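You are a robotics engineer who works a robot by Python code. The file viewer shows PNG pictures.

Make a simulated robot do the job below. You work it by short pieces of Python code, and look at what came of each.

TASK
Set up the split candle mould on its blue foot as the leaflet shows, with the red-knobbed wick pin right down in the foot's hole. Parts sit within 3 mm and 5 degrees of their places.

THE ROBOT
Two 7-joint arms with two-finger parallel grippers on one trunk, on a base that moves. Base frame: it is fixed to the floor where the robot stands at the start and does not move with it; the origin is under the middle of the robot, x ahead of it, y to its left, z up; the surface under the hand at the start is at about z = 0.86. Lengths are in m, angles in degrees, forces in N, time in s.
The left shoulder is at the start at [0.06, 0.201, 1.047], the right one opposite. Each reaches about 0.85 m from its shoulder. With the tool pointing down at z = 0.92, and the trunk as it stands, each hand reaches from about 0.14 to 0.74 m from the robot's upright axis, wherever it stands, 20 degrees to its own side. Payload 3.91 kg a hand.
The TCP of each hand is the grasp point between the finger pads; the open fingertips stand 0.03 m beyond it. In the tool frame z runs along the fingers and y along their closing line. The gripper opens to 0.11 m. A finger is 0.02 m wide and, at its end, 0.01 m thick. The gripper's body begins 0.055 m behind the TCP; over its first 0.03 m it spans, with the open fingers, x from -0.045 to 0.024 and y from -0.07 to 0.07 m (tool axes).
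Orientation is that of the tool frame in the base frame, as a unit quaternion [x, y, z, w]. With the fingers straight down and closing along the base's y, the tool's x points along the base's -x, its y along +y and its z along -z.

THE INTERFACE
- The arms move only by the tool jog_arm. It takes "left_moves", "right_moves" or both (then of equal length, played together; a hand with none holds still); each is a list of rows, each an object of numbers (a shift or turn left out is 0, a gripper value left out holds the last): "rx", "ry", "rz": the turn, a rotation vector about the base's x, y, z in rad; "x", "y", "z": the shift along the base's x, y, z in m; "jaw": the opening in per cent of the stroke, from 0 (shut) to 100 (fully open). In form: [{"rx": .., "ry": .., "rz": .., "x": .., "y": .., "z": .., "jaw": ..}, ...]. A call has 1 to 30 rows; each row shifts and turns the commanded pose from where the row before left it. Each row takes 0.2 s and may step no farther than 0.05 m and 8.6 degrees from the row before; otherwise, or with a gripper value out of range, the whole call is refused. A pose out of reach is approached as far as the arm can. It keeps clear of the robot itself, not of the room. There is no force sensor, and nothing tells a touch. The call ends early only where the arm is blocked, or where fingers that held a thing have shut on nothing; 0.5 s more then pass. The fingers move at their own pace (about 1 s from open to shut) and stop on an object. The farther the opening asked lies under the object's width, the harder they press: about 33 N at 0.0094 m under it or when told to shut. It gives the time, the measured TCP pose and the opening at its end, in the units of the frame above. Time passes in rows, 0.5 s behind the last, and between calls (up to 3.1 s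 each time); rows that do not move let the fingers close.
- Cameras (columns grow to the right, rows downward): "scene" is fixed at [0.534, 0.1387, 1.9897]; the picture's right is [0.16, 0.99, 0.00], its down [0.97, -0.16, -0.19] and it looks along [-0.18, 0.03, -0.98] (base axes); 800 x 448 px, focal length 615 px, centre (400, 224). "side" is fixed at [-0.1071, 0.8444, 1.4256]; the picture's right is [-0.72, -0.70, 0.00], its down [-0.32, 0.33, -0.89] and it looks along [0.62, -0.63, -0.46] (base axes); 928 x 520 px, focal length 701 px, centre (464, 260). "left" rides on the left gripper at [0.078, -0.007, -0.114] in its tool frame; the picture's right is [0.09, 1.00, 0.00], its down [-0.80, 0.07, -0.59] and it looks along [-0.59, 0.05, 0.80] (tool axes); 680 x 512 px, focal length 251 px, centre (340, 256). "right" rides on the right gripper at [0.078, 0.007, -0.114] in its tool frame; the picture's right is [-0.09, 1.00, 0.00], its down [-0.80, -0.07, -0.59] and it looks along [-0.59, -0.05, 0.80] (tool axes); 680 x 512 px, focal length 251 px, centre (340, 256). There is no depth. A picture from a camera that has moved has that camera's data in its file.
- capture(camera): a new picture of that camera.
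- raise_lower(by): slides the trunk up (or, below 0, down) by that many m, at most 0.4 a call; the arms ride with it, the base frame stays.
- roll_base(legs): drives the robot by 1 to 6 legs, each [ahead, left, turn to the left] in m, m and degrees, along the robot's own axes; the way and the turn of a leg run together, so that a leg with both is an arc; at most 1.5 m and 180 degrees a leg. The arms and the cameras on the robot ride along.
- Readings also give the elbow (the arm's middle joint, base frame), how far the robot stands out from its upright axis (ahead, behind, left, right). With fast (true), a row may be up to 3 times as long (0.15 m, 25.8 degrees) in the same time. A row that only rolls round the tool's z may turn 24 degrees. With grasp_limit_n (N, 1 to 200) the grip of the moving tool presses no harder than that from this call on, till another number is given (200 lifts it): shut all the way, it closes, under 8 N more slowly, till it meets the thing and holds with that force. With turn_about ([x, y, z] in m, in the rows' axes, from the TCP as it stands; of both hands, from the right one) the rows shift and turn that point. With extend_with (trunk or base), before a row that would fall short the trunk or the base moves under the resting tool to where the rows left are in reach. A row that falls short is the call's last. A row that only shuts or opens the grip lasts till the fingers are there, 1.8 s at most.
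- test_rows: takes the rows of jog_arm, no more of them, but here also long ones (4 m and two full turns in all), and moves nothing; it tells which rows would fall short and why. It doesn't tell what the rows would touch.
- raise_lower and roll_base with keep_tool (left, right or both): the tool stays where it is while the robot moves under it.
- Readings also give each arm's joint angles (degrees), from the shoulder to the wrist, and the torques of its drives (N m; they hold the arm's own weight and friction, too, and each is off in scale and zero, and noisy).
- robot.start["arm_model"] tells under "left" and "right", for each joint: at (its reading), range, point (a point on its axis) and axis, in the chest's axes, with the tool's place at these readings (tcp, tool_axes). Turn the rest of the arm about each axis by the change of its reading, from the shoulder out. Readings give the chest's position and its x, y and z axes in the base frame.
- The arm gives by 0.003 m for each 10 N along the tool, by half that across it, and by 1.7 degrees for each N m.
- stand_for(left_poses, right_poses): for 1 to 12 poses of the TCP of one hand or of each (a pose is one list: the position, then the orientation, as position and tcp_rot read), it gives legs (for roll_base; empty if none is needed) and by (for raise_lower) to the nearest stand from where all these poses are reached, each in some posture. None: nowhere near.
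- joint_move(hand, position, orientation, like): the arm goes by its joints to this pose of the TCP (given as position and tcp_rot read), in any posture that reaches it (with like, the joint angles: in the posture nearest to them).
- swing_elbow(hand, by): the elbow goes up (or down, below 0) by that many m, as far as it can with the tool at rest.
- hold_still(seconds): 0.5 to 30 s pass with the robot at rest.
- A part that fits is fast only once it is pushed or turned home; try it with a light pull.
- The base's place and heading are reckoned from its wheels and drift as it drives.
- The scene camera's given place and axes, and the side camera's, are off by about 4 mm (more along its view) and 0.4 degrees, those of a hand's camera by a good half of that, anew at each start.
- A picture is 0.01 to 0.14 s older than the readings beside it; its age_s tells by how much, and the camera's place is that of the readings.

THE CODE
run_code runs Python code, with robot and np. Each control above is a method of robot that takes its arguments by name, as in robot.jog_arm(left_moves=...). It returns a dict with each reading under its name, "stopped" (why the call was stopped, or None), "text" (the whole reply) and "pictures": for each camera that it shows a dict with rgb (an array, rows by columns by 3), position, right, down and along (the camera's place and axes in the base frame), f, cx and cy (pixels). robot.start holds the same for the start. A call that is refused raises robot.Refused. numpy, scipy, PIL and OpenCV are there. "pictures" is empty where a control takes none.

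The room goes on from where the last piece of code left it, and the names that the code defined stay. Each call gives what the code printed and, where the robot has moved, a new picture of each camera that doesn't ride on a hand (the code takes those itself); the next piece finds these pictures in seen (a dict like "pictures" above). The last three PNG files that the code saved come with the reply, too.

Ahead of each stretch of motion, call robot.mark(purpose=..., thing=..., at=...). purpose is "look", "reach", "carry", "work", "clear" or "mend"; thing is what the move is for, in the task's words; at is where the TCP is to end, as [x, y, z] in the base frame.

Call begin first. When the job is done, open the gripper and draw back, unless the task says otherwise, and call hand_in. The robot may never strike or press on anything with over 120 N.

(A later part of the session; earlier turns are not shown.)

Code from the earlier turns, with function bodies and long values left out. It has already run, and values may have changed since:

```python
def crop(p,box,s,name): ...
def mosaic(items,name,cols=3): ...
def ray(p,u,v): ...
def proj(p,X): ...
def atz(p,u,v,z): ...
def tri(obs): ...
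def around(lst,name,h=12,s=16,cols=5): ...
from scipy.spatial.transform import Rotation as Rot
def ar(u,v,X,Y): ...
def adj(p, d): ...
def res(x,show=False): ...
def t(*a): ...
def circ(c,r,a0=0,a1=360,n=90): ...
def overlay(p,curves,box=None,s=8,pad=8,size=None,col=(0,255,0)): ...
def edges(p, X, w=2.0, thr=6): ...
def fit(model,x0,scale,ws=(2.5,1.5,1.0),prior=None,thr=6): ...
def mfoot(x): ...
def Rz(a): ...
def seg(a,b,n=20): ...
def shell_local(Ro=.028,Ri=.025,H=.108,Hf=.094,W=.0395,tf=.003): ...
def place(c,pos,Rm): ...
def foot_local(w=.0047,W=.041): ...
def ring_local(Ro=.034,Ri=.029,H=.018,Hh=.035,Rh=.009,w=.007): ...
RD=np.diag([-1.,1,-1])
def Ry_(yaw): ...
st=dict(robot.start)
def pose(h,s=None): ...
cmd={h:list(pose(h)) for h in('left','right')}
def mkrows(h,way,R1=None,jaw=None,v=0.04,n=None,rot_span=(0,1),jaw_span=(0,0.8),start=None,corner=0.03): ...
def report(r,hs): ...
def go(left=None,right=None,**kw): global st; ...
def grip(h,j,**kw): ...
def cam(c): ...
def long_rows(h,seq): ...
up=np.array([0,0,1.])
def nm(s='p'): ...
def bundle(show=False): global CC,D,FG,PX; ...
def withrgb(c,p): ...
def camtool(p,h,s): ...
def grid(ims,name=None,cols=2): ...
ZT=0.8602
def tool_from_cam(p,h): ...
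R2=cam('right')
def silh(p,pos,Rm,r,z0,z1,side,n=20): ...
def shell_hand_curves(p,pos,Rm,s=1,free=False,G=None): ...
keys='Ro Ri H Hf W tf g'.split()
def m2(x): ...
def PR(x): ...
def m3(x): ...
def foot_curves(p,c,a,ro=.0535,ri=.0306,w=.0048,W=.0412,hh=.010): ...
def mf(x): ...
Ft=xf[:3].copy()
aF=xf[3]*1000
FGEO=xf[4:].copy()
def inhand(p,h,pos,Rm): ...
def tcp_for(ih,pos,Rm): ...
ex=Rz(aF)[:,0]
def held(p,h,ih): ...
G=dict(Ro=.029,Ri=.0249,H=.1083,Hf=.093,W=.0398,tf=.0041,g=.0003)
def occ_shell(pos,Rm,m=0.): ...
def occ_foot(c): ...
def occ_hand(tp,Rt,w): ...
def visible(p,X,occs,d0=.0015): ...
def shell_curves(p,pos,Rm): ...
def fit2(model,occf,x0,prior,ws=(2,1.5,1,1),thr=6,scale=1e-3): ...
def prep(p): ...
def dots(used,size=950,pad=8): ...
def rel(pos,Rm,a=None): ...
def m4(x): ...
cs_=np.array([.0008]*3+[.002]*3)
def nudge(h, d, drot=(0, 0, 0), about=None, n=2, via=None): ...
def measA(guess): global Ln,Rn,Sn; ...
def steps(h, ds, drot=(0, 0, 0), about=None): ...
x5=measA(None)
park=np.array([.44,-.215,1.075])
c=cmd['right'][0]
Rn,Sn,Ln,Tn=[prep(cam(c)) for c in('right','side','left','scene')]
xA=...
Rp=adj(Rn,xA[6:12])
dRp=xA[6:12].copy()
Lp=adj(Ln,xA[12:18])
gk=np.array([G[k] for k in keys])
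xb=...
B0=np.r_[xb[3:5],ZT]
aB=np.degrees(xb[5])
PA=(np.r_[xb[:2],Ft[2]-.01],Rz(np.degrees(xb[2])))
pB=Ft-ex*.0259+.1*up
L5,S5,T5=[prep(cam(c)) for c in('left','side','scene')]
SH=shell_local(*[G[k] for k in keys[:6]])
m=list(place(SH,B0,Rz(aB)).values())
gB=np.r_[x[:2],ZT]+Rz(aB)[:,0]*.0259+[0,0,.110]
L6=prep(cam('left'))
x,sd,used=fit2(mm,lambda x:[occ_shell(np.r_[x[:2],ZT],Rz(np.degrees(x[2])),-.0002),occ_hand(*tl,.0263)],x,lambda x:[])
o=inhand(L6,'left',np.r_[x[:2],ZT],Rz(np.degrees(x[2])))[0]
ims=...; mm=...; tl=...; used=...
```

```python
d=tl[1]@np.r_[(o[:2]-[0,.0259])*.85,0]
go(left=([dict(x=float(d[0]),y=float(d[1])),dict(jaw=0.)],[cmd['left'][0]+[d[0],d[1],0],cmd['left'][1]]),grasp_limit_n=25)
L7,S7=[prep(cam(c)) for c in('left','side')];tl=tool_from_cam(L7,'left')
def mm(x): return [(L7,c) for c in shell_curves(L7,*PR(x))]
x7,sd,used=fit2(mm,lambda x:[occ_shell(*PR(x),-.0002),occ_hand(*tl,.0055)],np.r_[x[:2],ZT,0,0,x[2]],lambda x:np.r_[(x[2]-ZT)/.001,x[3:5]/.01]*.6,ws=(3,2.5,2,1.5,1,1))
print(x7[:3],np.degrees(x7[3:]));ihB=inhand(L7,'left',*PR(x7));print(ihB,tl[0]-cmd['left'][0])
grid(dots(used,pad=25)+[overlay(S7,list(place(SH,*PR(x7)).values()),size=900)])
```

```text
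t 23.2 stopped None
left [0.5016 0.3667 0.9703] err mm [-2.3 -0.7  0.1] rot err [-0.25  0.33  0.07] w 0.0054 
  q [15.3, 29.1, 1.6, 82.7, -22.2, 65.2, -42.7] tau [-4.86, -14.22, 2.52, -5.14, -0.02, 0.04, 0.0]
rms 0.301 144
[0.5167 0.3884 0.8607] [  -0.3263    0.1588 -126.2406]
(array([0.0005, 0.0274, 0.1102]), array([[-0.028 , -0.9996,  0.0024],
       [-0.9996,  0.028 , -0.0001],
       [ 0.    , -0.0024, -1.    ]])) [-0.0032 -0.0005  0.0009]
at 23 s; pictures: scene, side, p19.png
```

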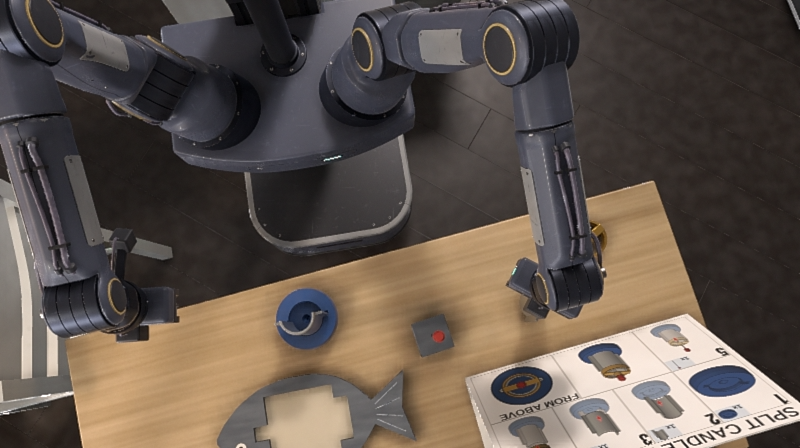

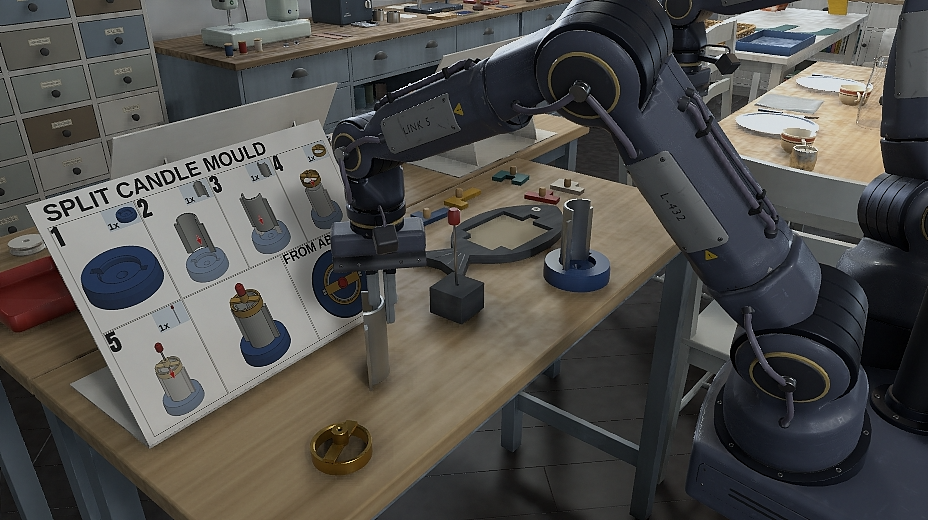

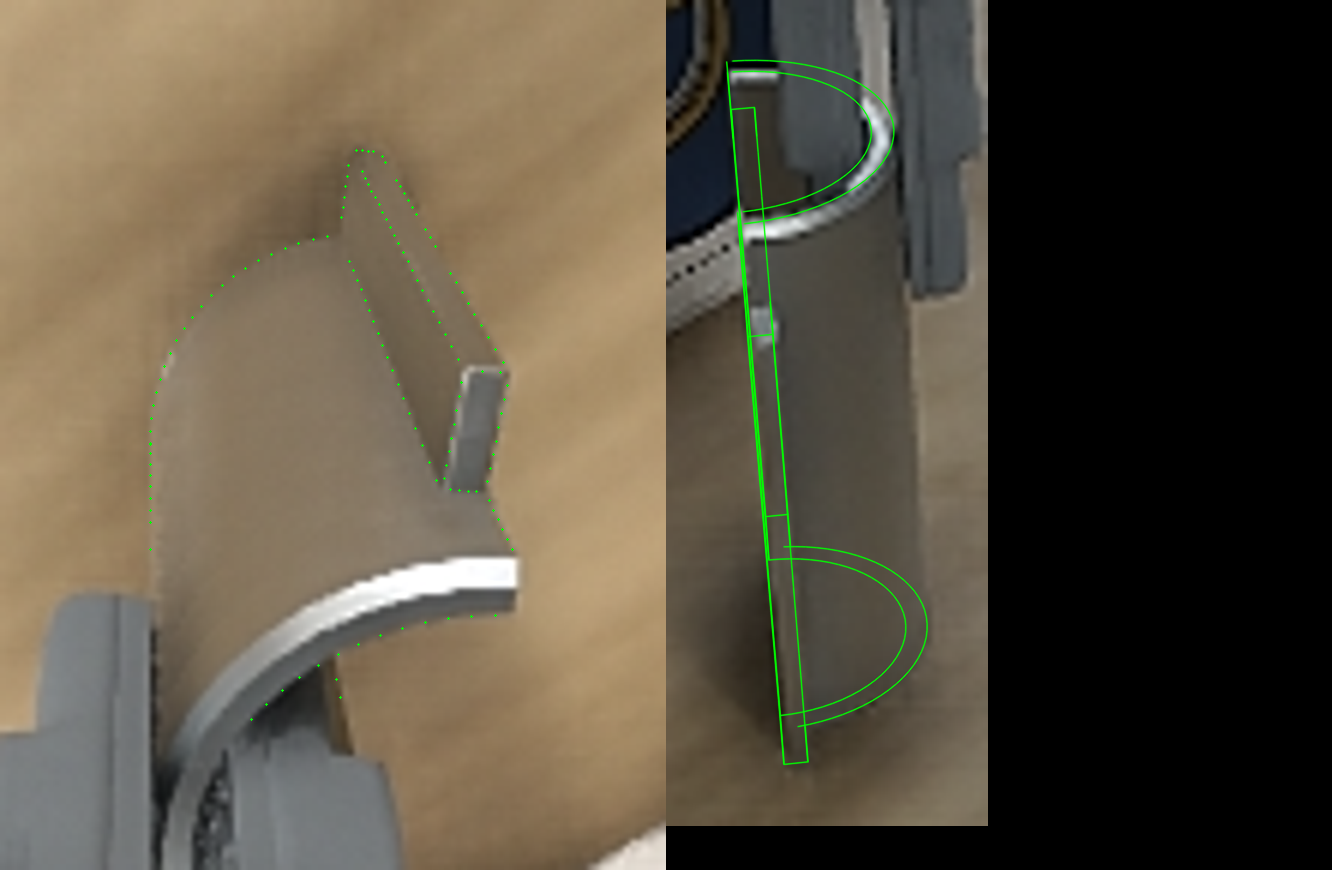

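```python
G['H']=.109;SH=shell_local(*[G[k] for k in keys[:6]])
tp,Rt=tcp_for(ihB,Ft-.007*ex+.006*up,Rz(aF+180));print(tp,Rot.from_matrix(Rt@RD).as_euler('xyz',degrees=True))
cmd['left'][0]=cmd['left'][0]+[-.002,-.0004,.0003]
c=cmd['left'][0]
robot.mark(purpose='carry',thing='second mould half',at=(tp-.016*up+.007*ex).tolist())
go(left=mkrows('left',[[c[0],c[1],tp[2]+.012],[.425,.24,tp[2]+.014],tp-.035*ex+.01*up,tp],Rt,rot_span=(.08,.8),corner=.03))
def measB(g=None):
    global Rn,Sn,Ln
    Rn,Sn,Ln=[prep(cam(c)) for c in('right','side','left')]
    def mm(x): return [(p,c) for p in [adj(Ln,x[6:12]),adj(Rn,dRp+x[12:18]),Sn] for c in foot_curves(p,Ft,aF,*FGEO)+shell_curves(p,*PR(x))+shell_curves(p,*PR(x[18:]))]
    hp,hR=held(Ln,'left',ihB);print('by hand',rel(hp,hR,aF+180))
    a0=np.r_[PA[0],0,0,np.radians(aF-.09)]
    x,sd,used=fit2(mm,lambda x:[occ_shell(*PR(x),-.0002),occ_shell(*PR(x[18:]),-.0002),occ_foot(Ft),occ_hand(*tool_from_cam(Ln,'left'),st['left_width'])],np.r_[hp if g is None else g,0,0,np.radians(aF+180),np.zeros(12),a0],lambda x:.6*np.r_[x[6:18]/np.tile(cs_,2),(x[18:]-a0)/[.001,.001,.0005,.01,.01,.02]],ws=(2.5,2,1.5,1,1))
    print('B',rel(*PR(x),aF+180),'A',rel(*PR(x[18:])),x[6:18]);grid(dots(used),cols=2);return x
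x8=measB()
```

```text
[ 0.444  -0.0282  1.0035] [ -0.0046   0.1374 -86.0591]
t 27.9 stopped None
left [ 0.4468 -0.0277  1.0051] err mm [2.8 0.5 1.6] rot err [0.02 0.15 0.03] w 0.0053 
  q [-22.7, 41.4, 19.2, 85.9, -30.0, 70.6, -33.1] tau [-4.77, -14.03, 3.26, -4.81, -0.05, -0.06, -0.06]
by hand (array([-4.79, -0.14,  6.97]), array([-0.11,  0.06,  0.1 ]))
rms 0.252 831
B (array([-5.88, -0.45,  7.13]), array([0.07, 0.13, 0.19])) A (array([-0.37,  0.27, -9.05]), array([0.19, 0.01, 0.16])) [-0.0014  0.0002  0.0005  0.0002  0.001   0.0003  0.0006  0.0011 -0.0001
 -0.0003  0.0008  0.0025]
at 28 s; pictures: scene, side, p20.png
```

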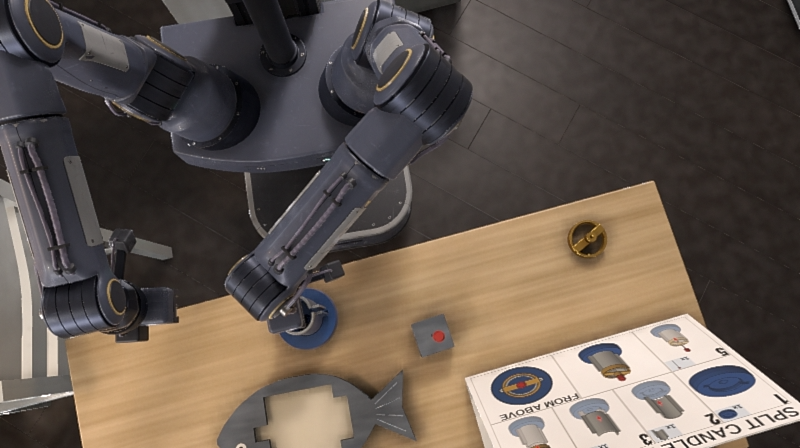

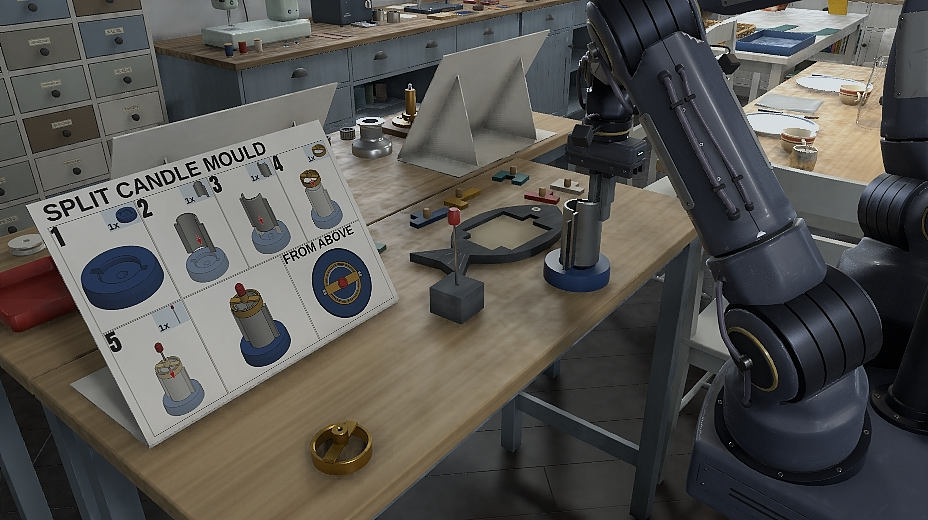

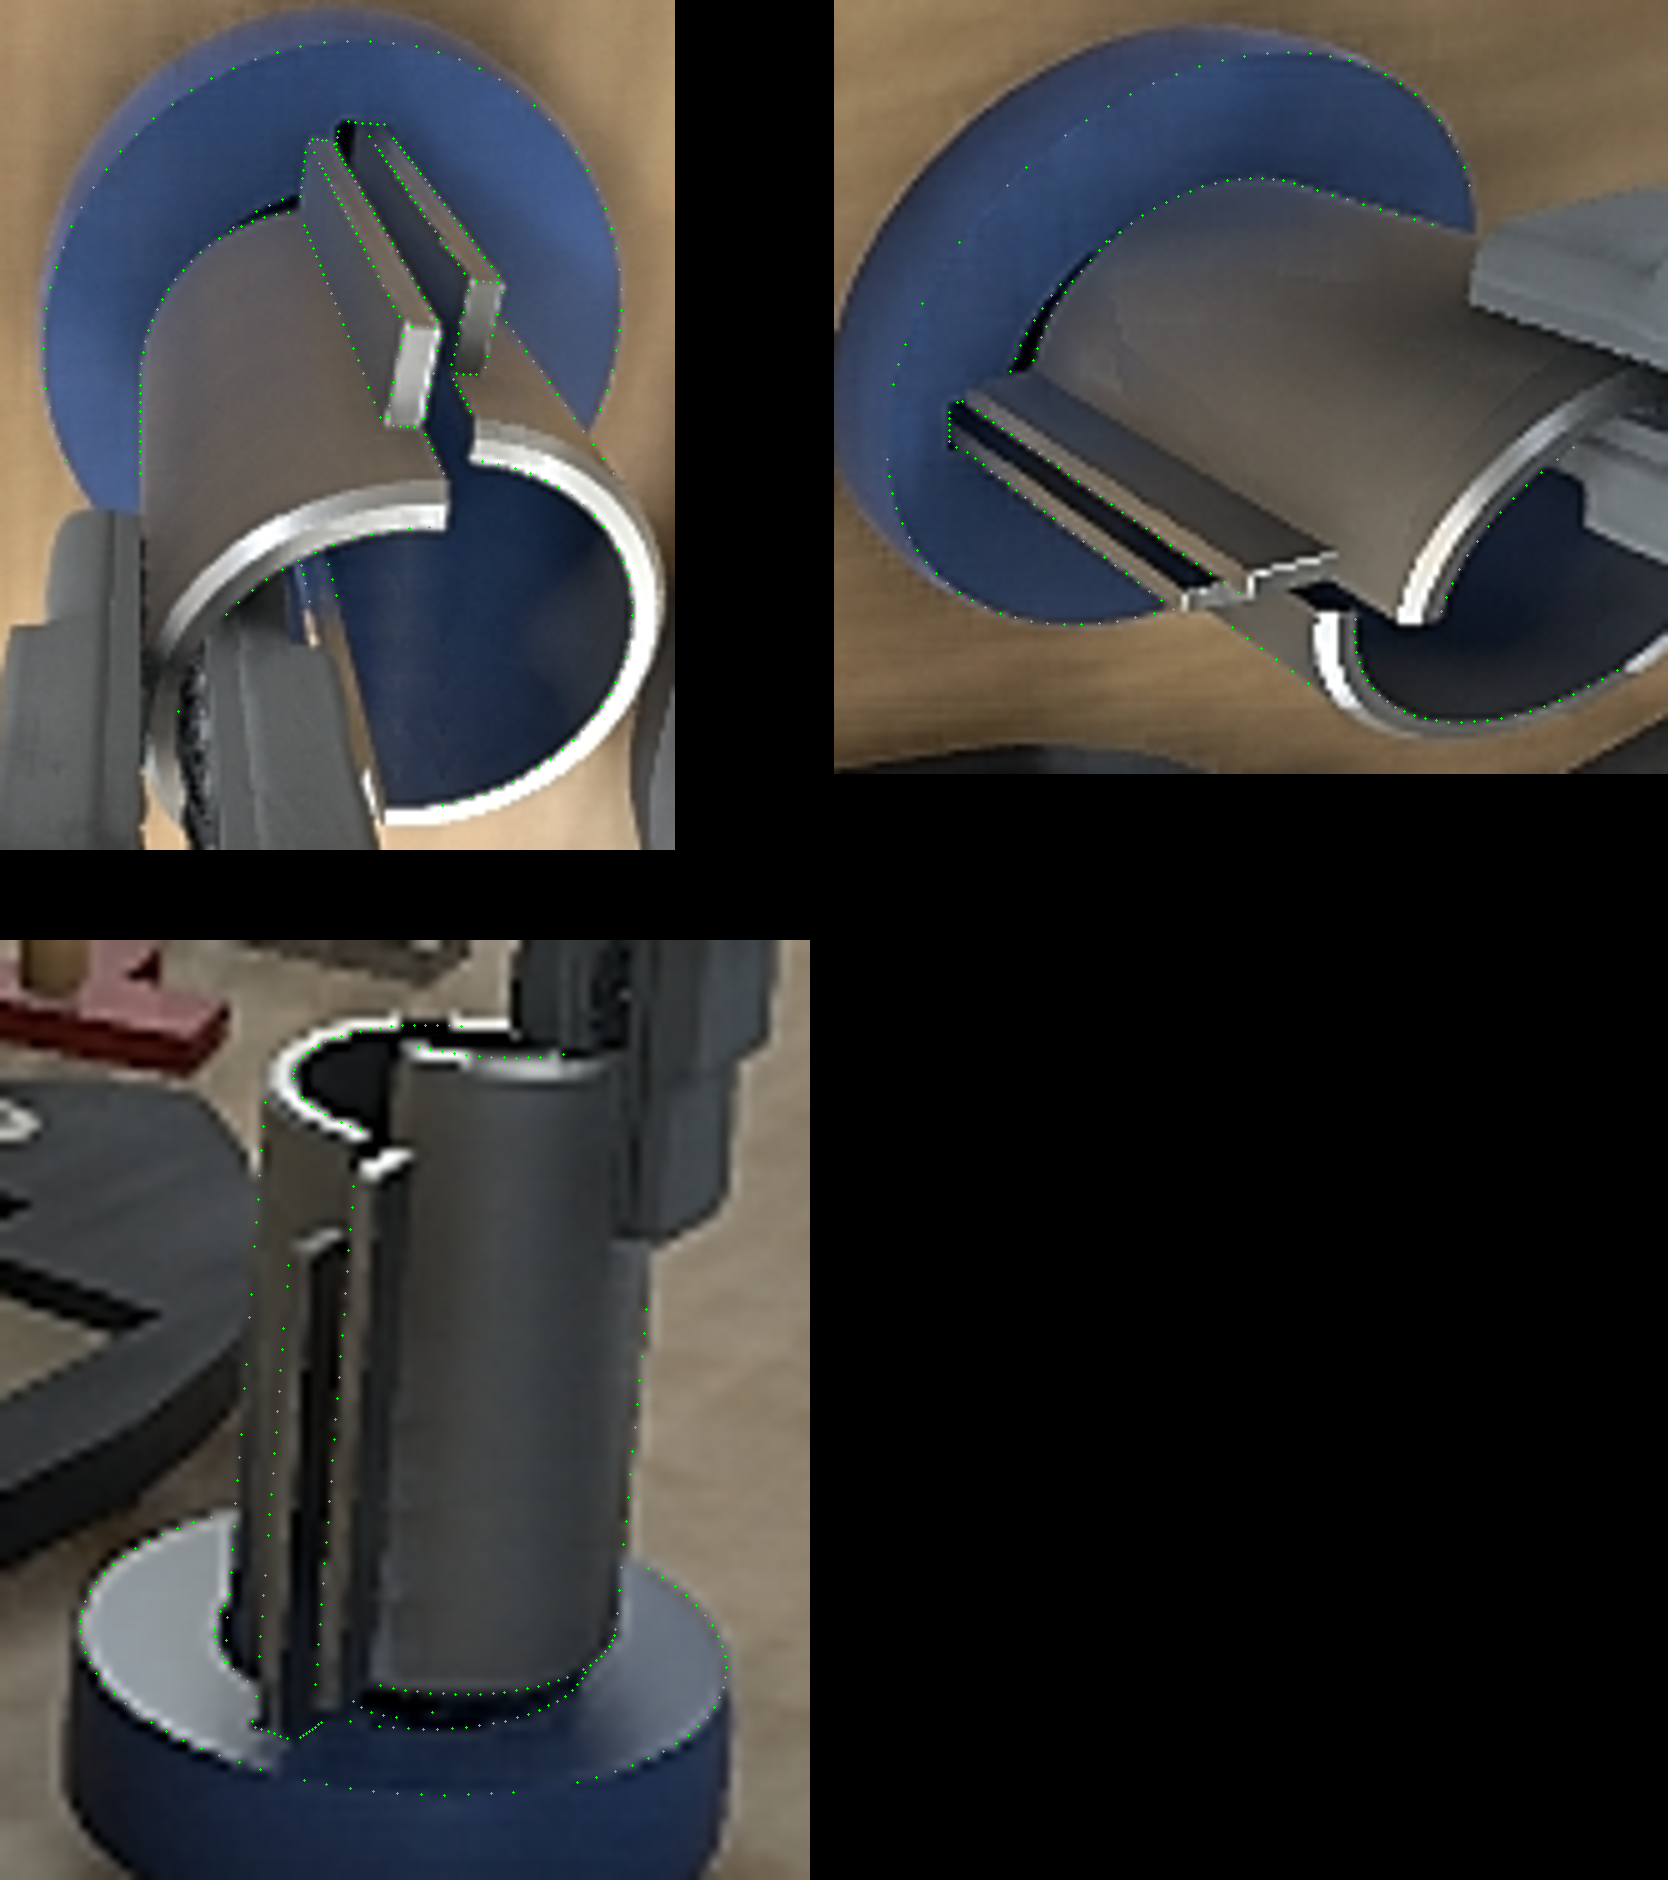

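```python
dRp=dRp+x8[12:18]
steps('left',[[3,.3,-2.5],[2,.15,-1.5],[.8,0,-.5]])
x8=measB()
```

```text
t 28.8 stopped None
left [ 0.4511 -0.0258  0.9992] err mm [1.4 1.4 0.2] rot err [0.02 0.15 0.03] w 0.0053 
  q [-22.3, 42.2, 18.9, 85.4, -30.3, 70.2, -33.5] tau [-4.91, -14.13, 3.45, -5.19, 0.02, 0.06, -0.05]
by hand (array([0.64, 1.9 , 1.53]), array([-0.07,  0.04, -0.03]))
rms 0.279 817
B (array([-0.68,  0.29,  2.13]), array([0.04, 0.15, 0.07])) A (array([-0.38,  0.53, -9.06]), array([0.33, 0.06, 0.79])) [-0.0015  0.0012  0.0008 -0.0012  0.0006  0.0007 -0.0002  0.0002 -0.
  0.0007 -0.      0.0004]
at 29 s; pictures: scene, side, p21.png
```

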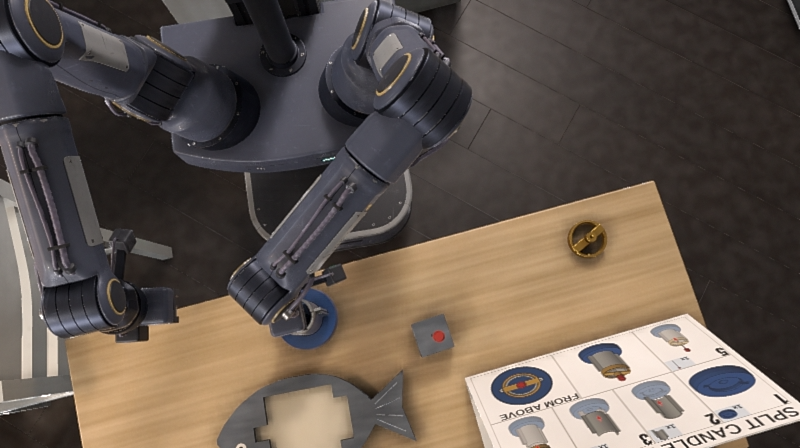

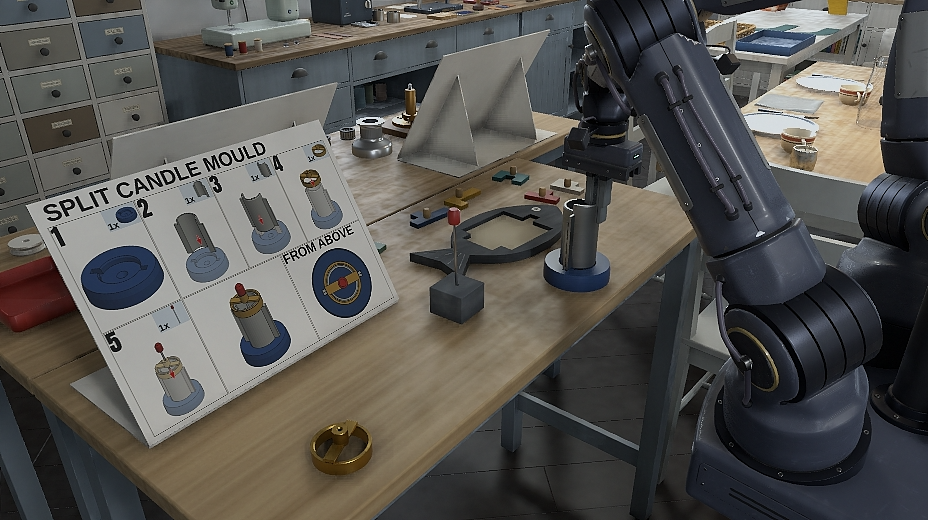

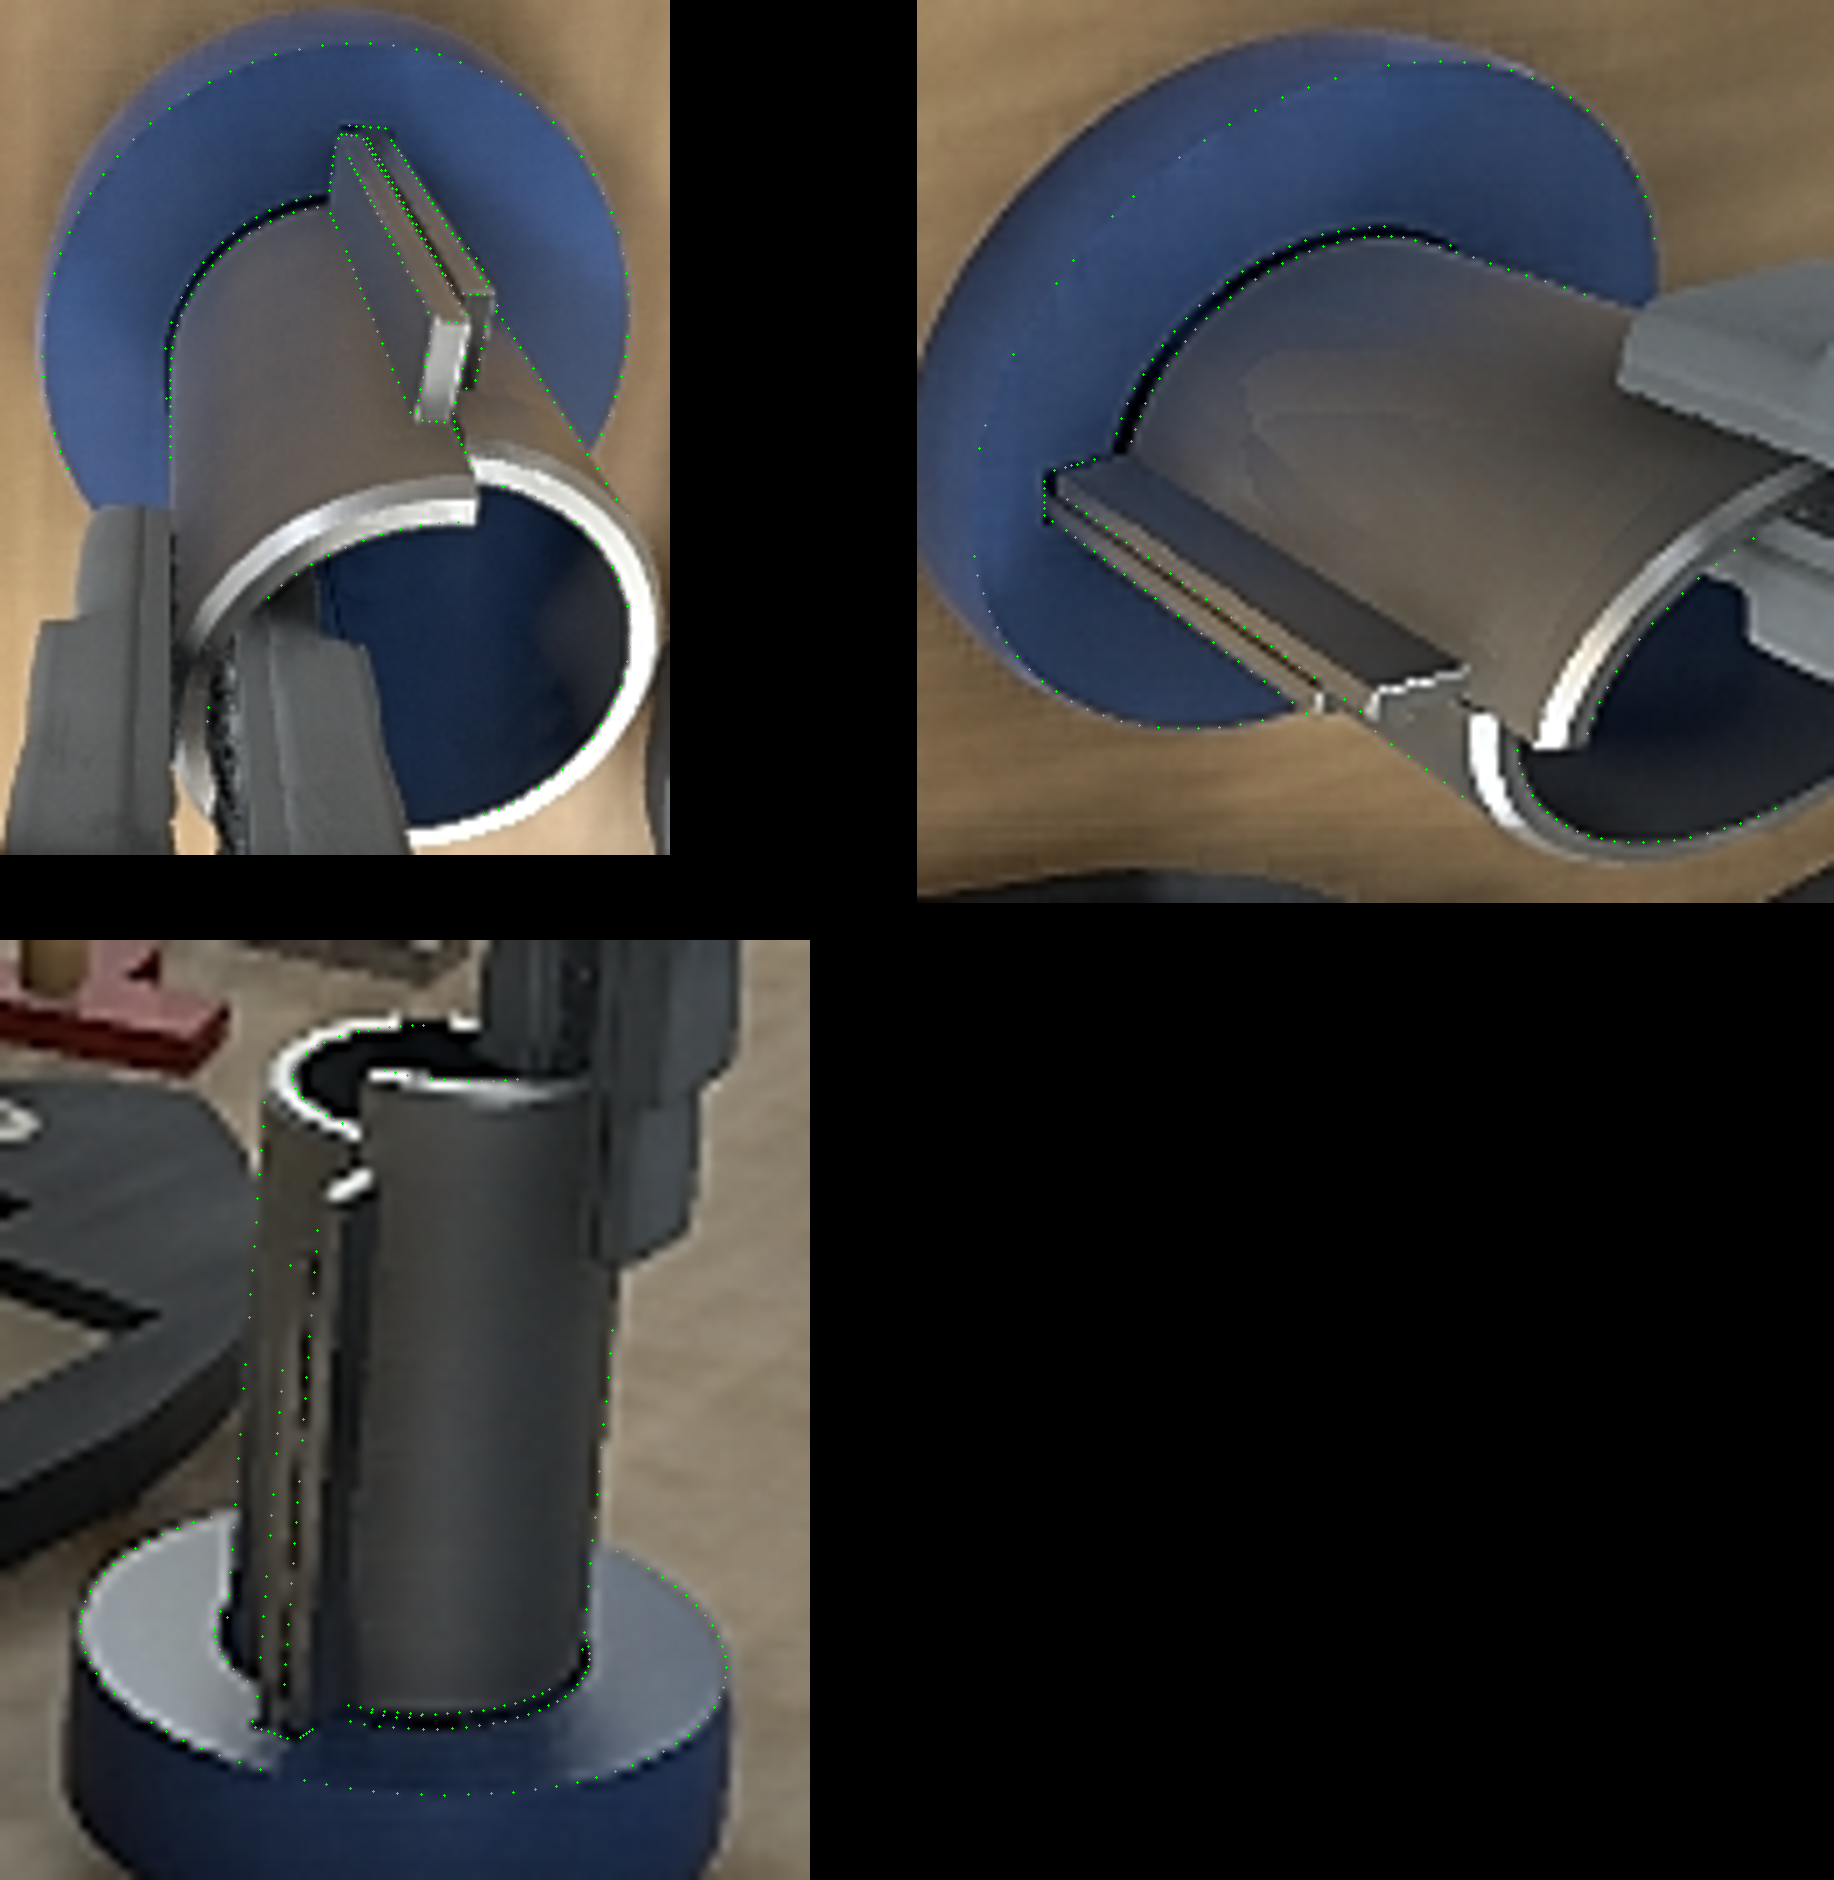

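```python
steps('left',[[1.1,-.2,-.4],[0,0,-.8],[0,0,-1.8],[0,0,-2.5]])
x8=measB(Ft+Rz(aF)@[.0003,0,-.003])
```

```text
t 29.9 stopped None
left [ 0.4503 -0.0256  0.9941] err mm [-0.6  1.7  0.6] rot err [0.02 0.15 0.03] w 0.0053 
  q [-22.3, 42.7, 18.7, 85.8, -30.5, 69.4, -33.3] tau [-5.12, -14.37, 3.33, -4.76, -0.03, -0.07, 0.01]
by hand (array([ 0.18,  0.36, -3.32]), array([-0.  , -0.02,  0.05]))
rms 0.27 772
B (array([-0.46, -0.29, -3.16]), array([ 0.12, -0.05, -0.14])) A (array([-0.22,  0.29, -9.02]), array([ 0.27, -0.07,  0.2 ])) [-0.0008  0.0003  0.0008  0.0001  0.0006  0.0007  0.      0.0002  0.
  0.0006 -0.0001  0.0006]
at 30 s; pictures: scene, side, p22.png
```

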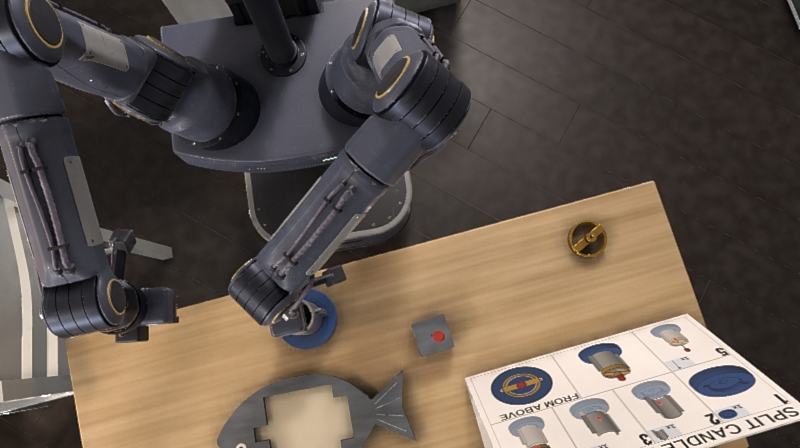

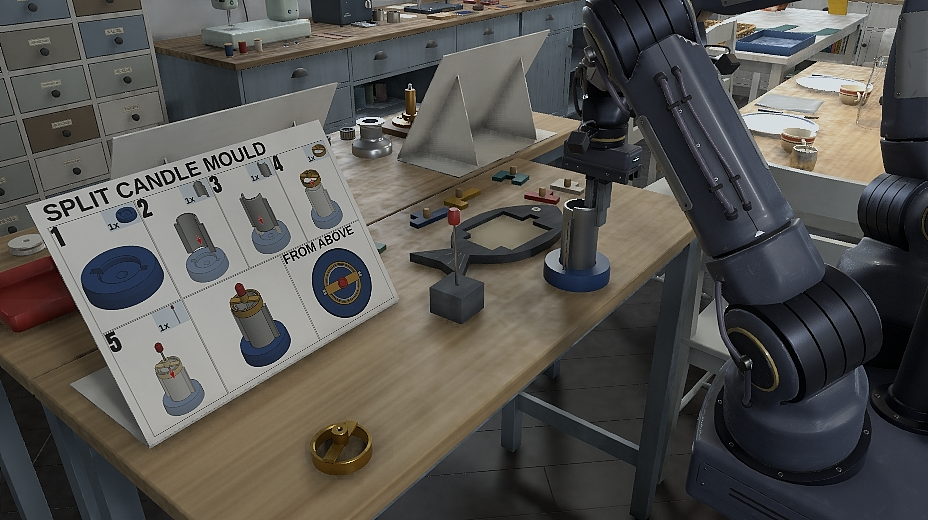

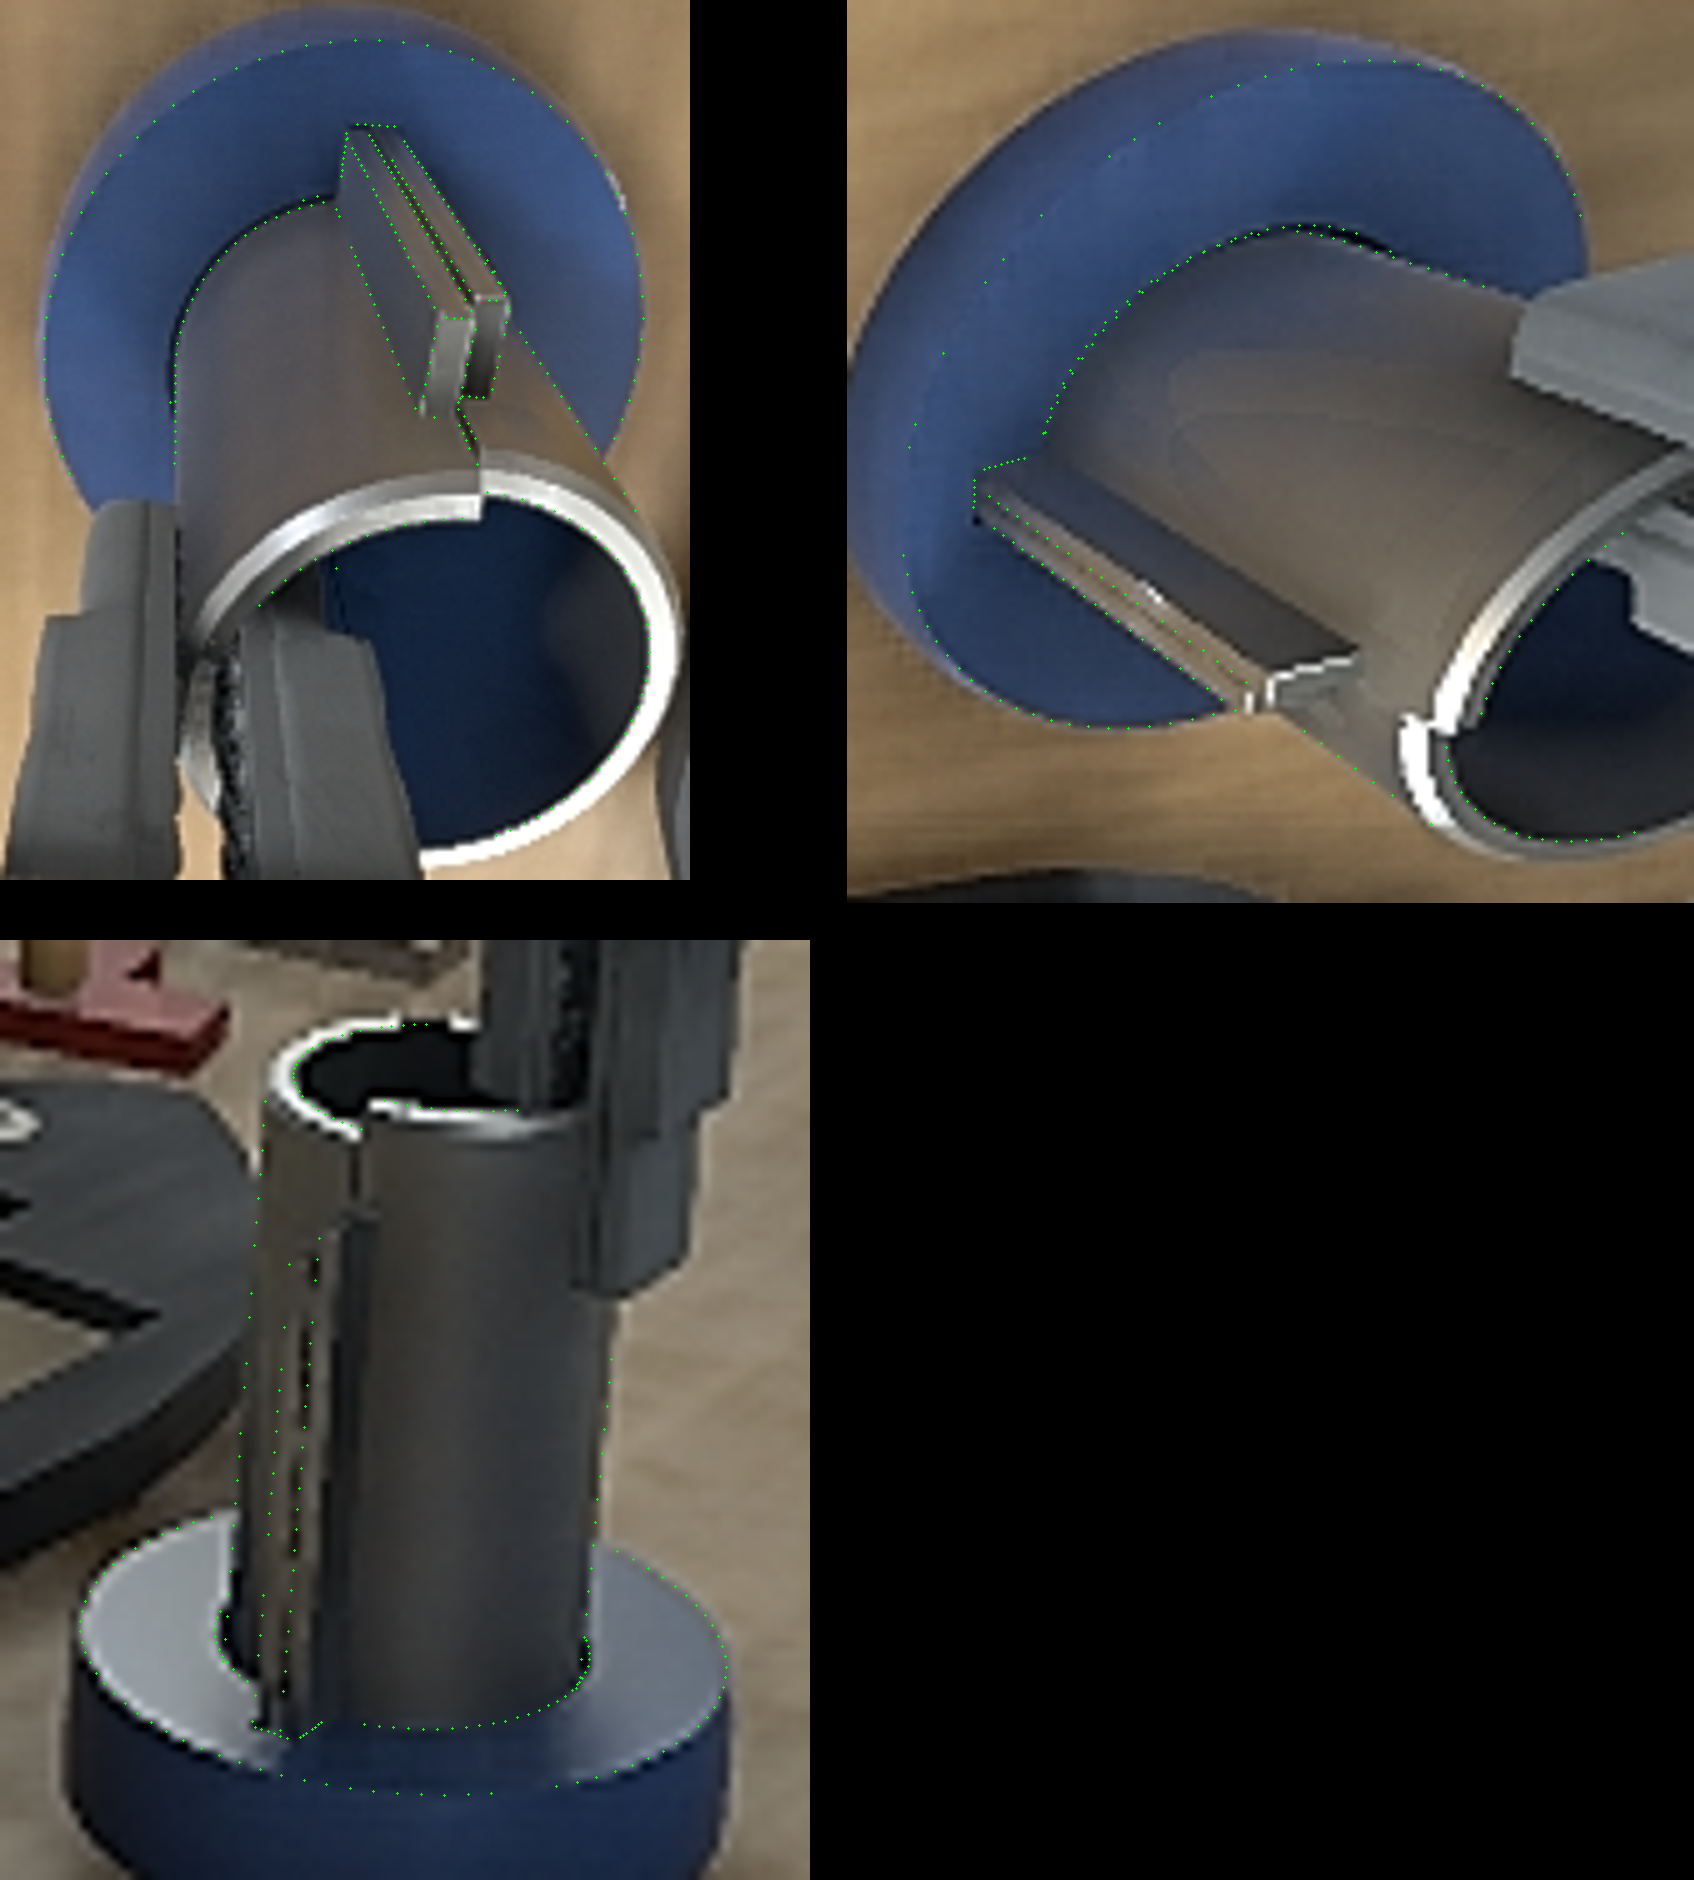

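```python
steps('left',[[.2,.2,-3],[0,0,-2.5],[0,0,-1.6]])
x8=measB(Ft+Rz(aF)@[-.0002,0,-.0093])
```

```text
t 30.7 stopped None
left [ 0.4518 -0.0267  0.9877] err mm [0.8 0.4 1.3] rot err [ 0.03 -0.01  0.03] w 0.0053 
  q [-22.2, 43.0, 18.5, 86.2, -30.8, 68.6, -33.2] tau [-5.04, -11.58, 2.57, -4.0, 0.01, -0.14, 0.02]
by hand (array([ 0.75,  0.3 , -9.81]), array([-0.07, -0.06,  0.1 ]))
rms 0.319 708
B (array([ -0.3 ,   0.16, -10.92]), array([ 0.57,  0.24, -0.13])) A (array([-0.18,  0.37, -9.19]), array([ 0.27, -0.07,  0.4 ])) [-0.001   0.0004 -0.0001 -0.0005  0.0005  0.0011 -0.0001  0.0003  0.0003
  0.0005  0.0002  0.0007]
at 31 s; pictures: scene, side, p23.png
```

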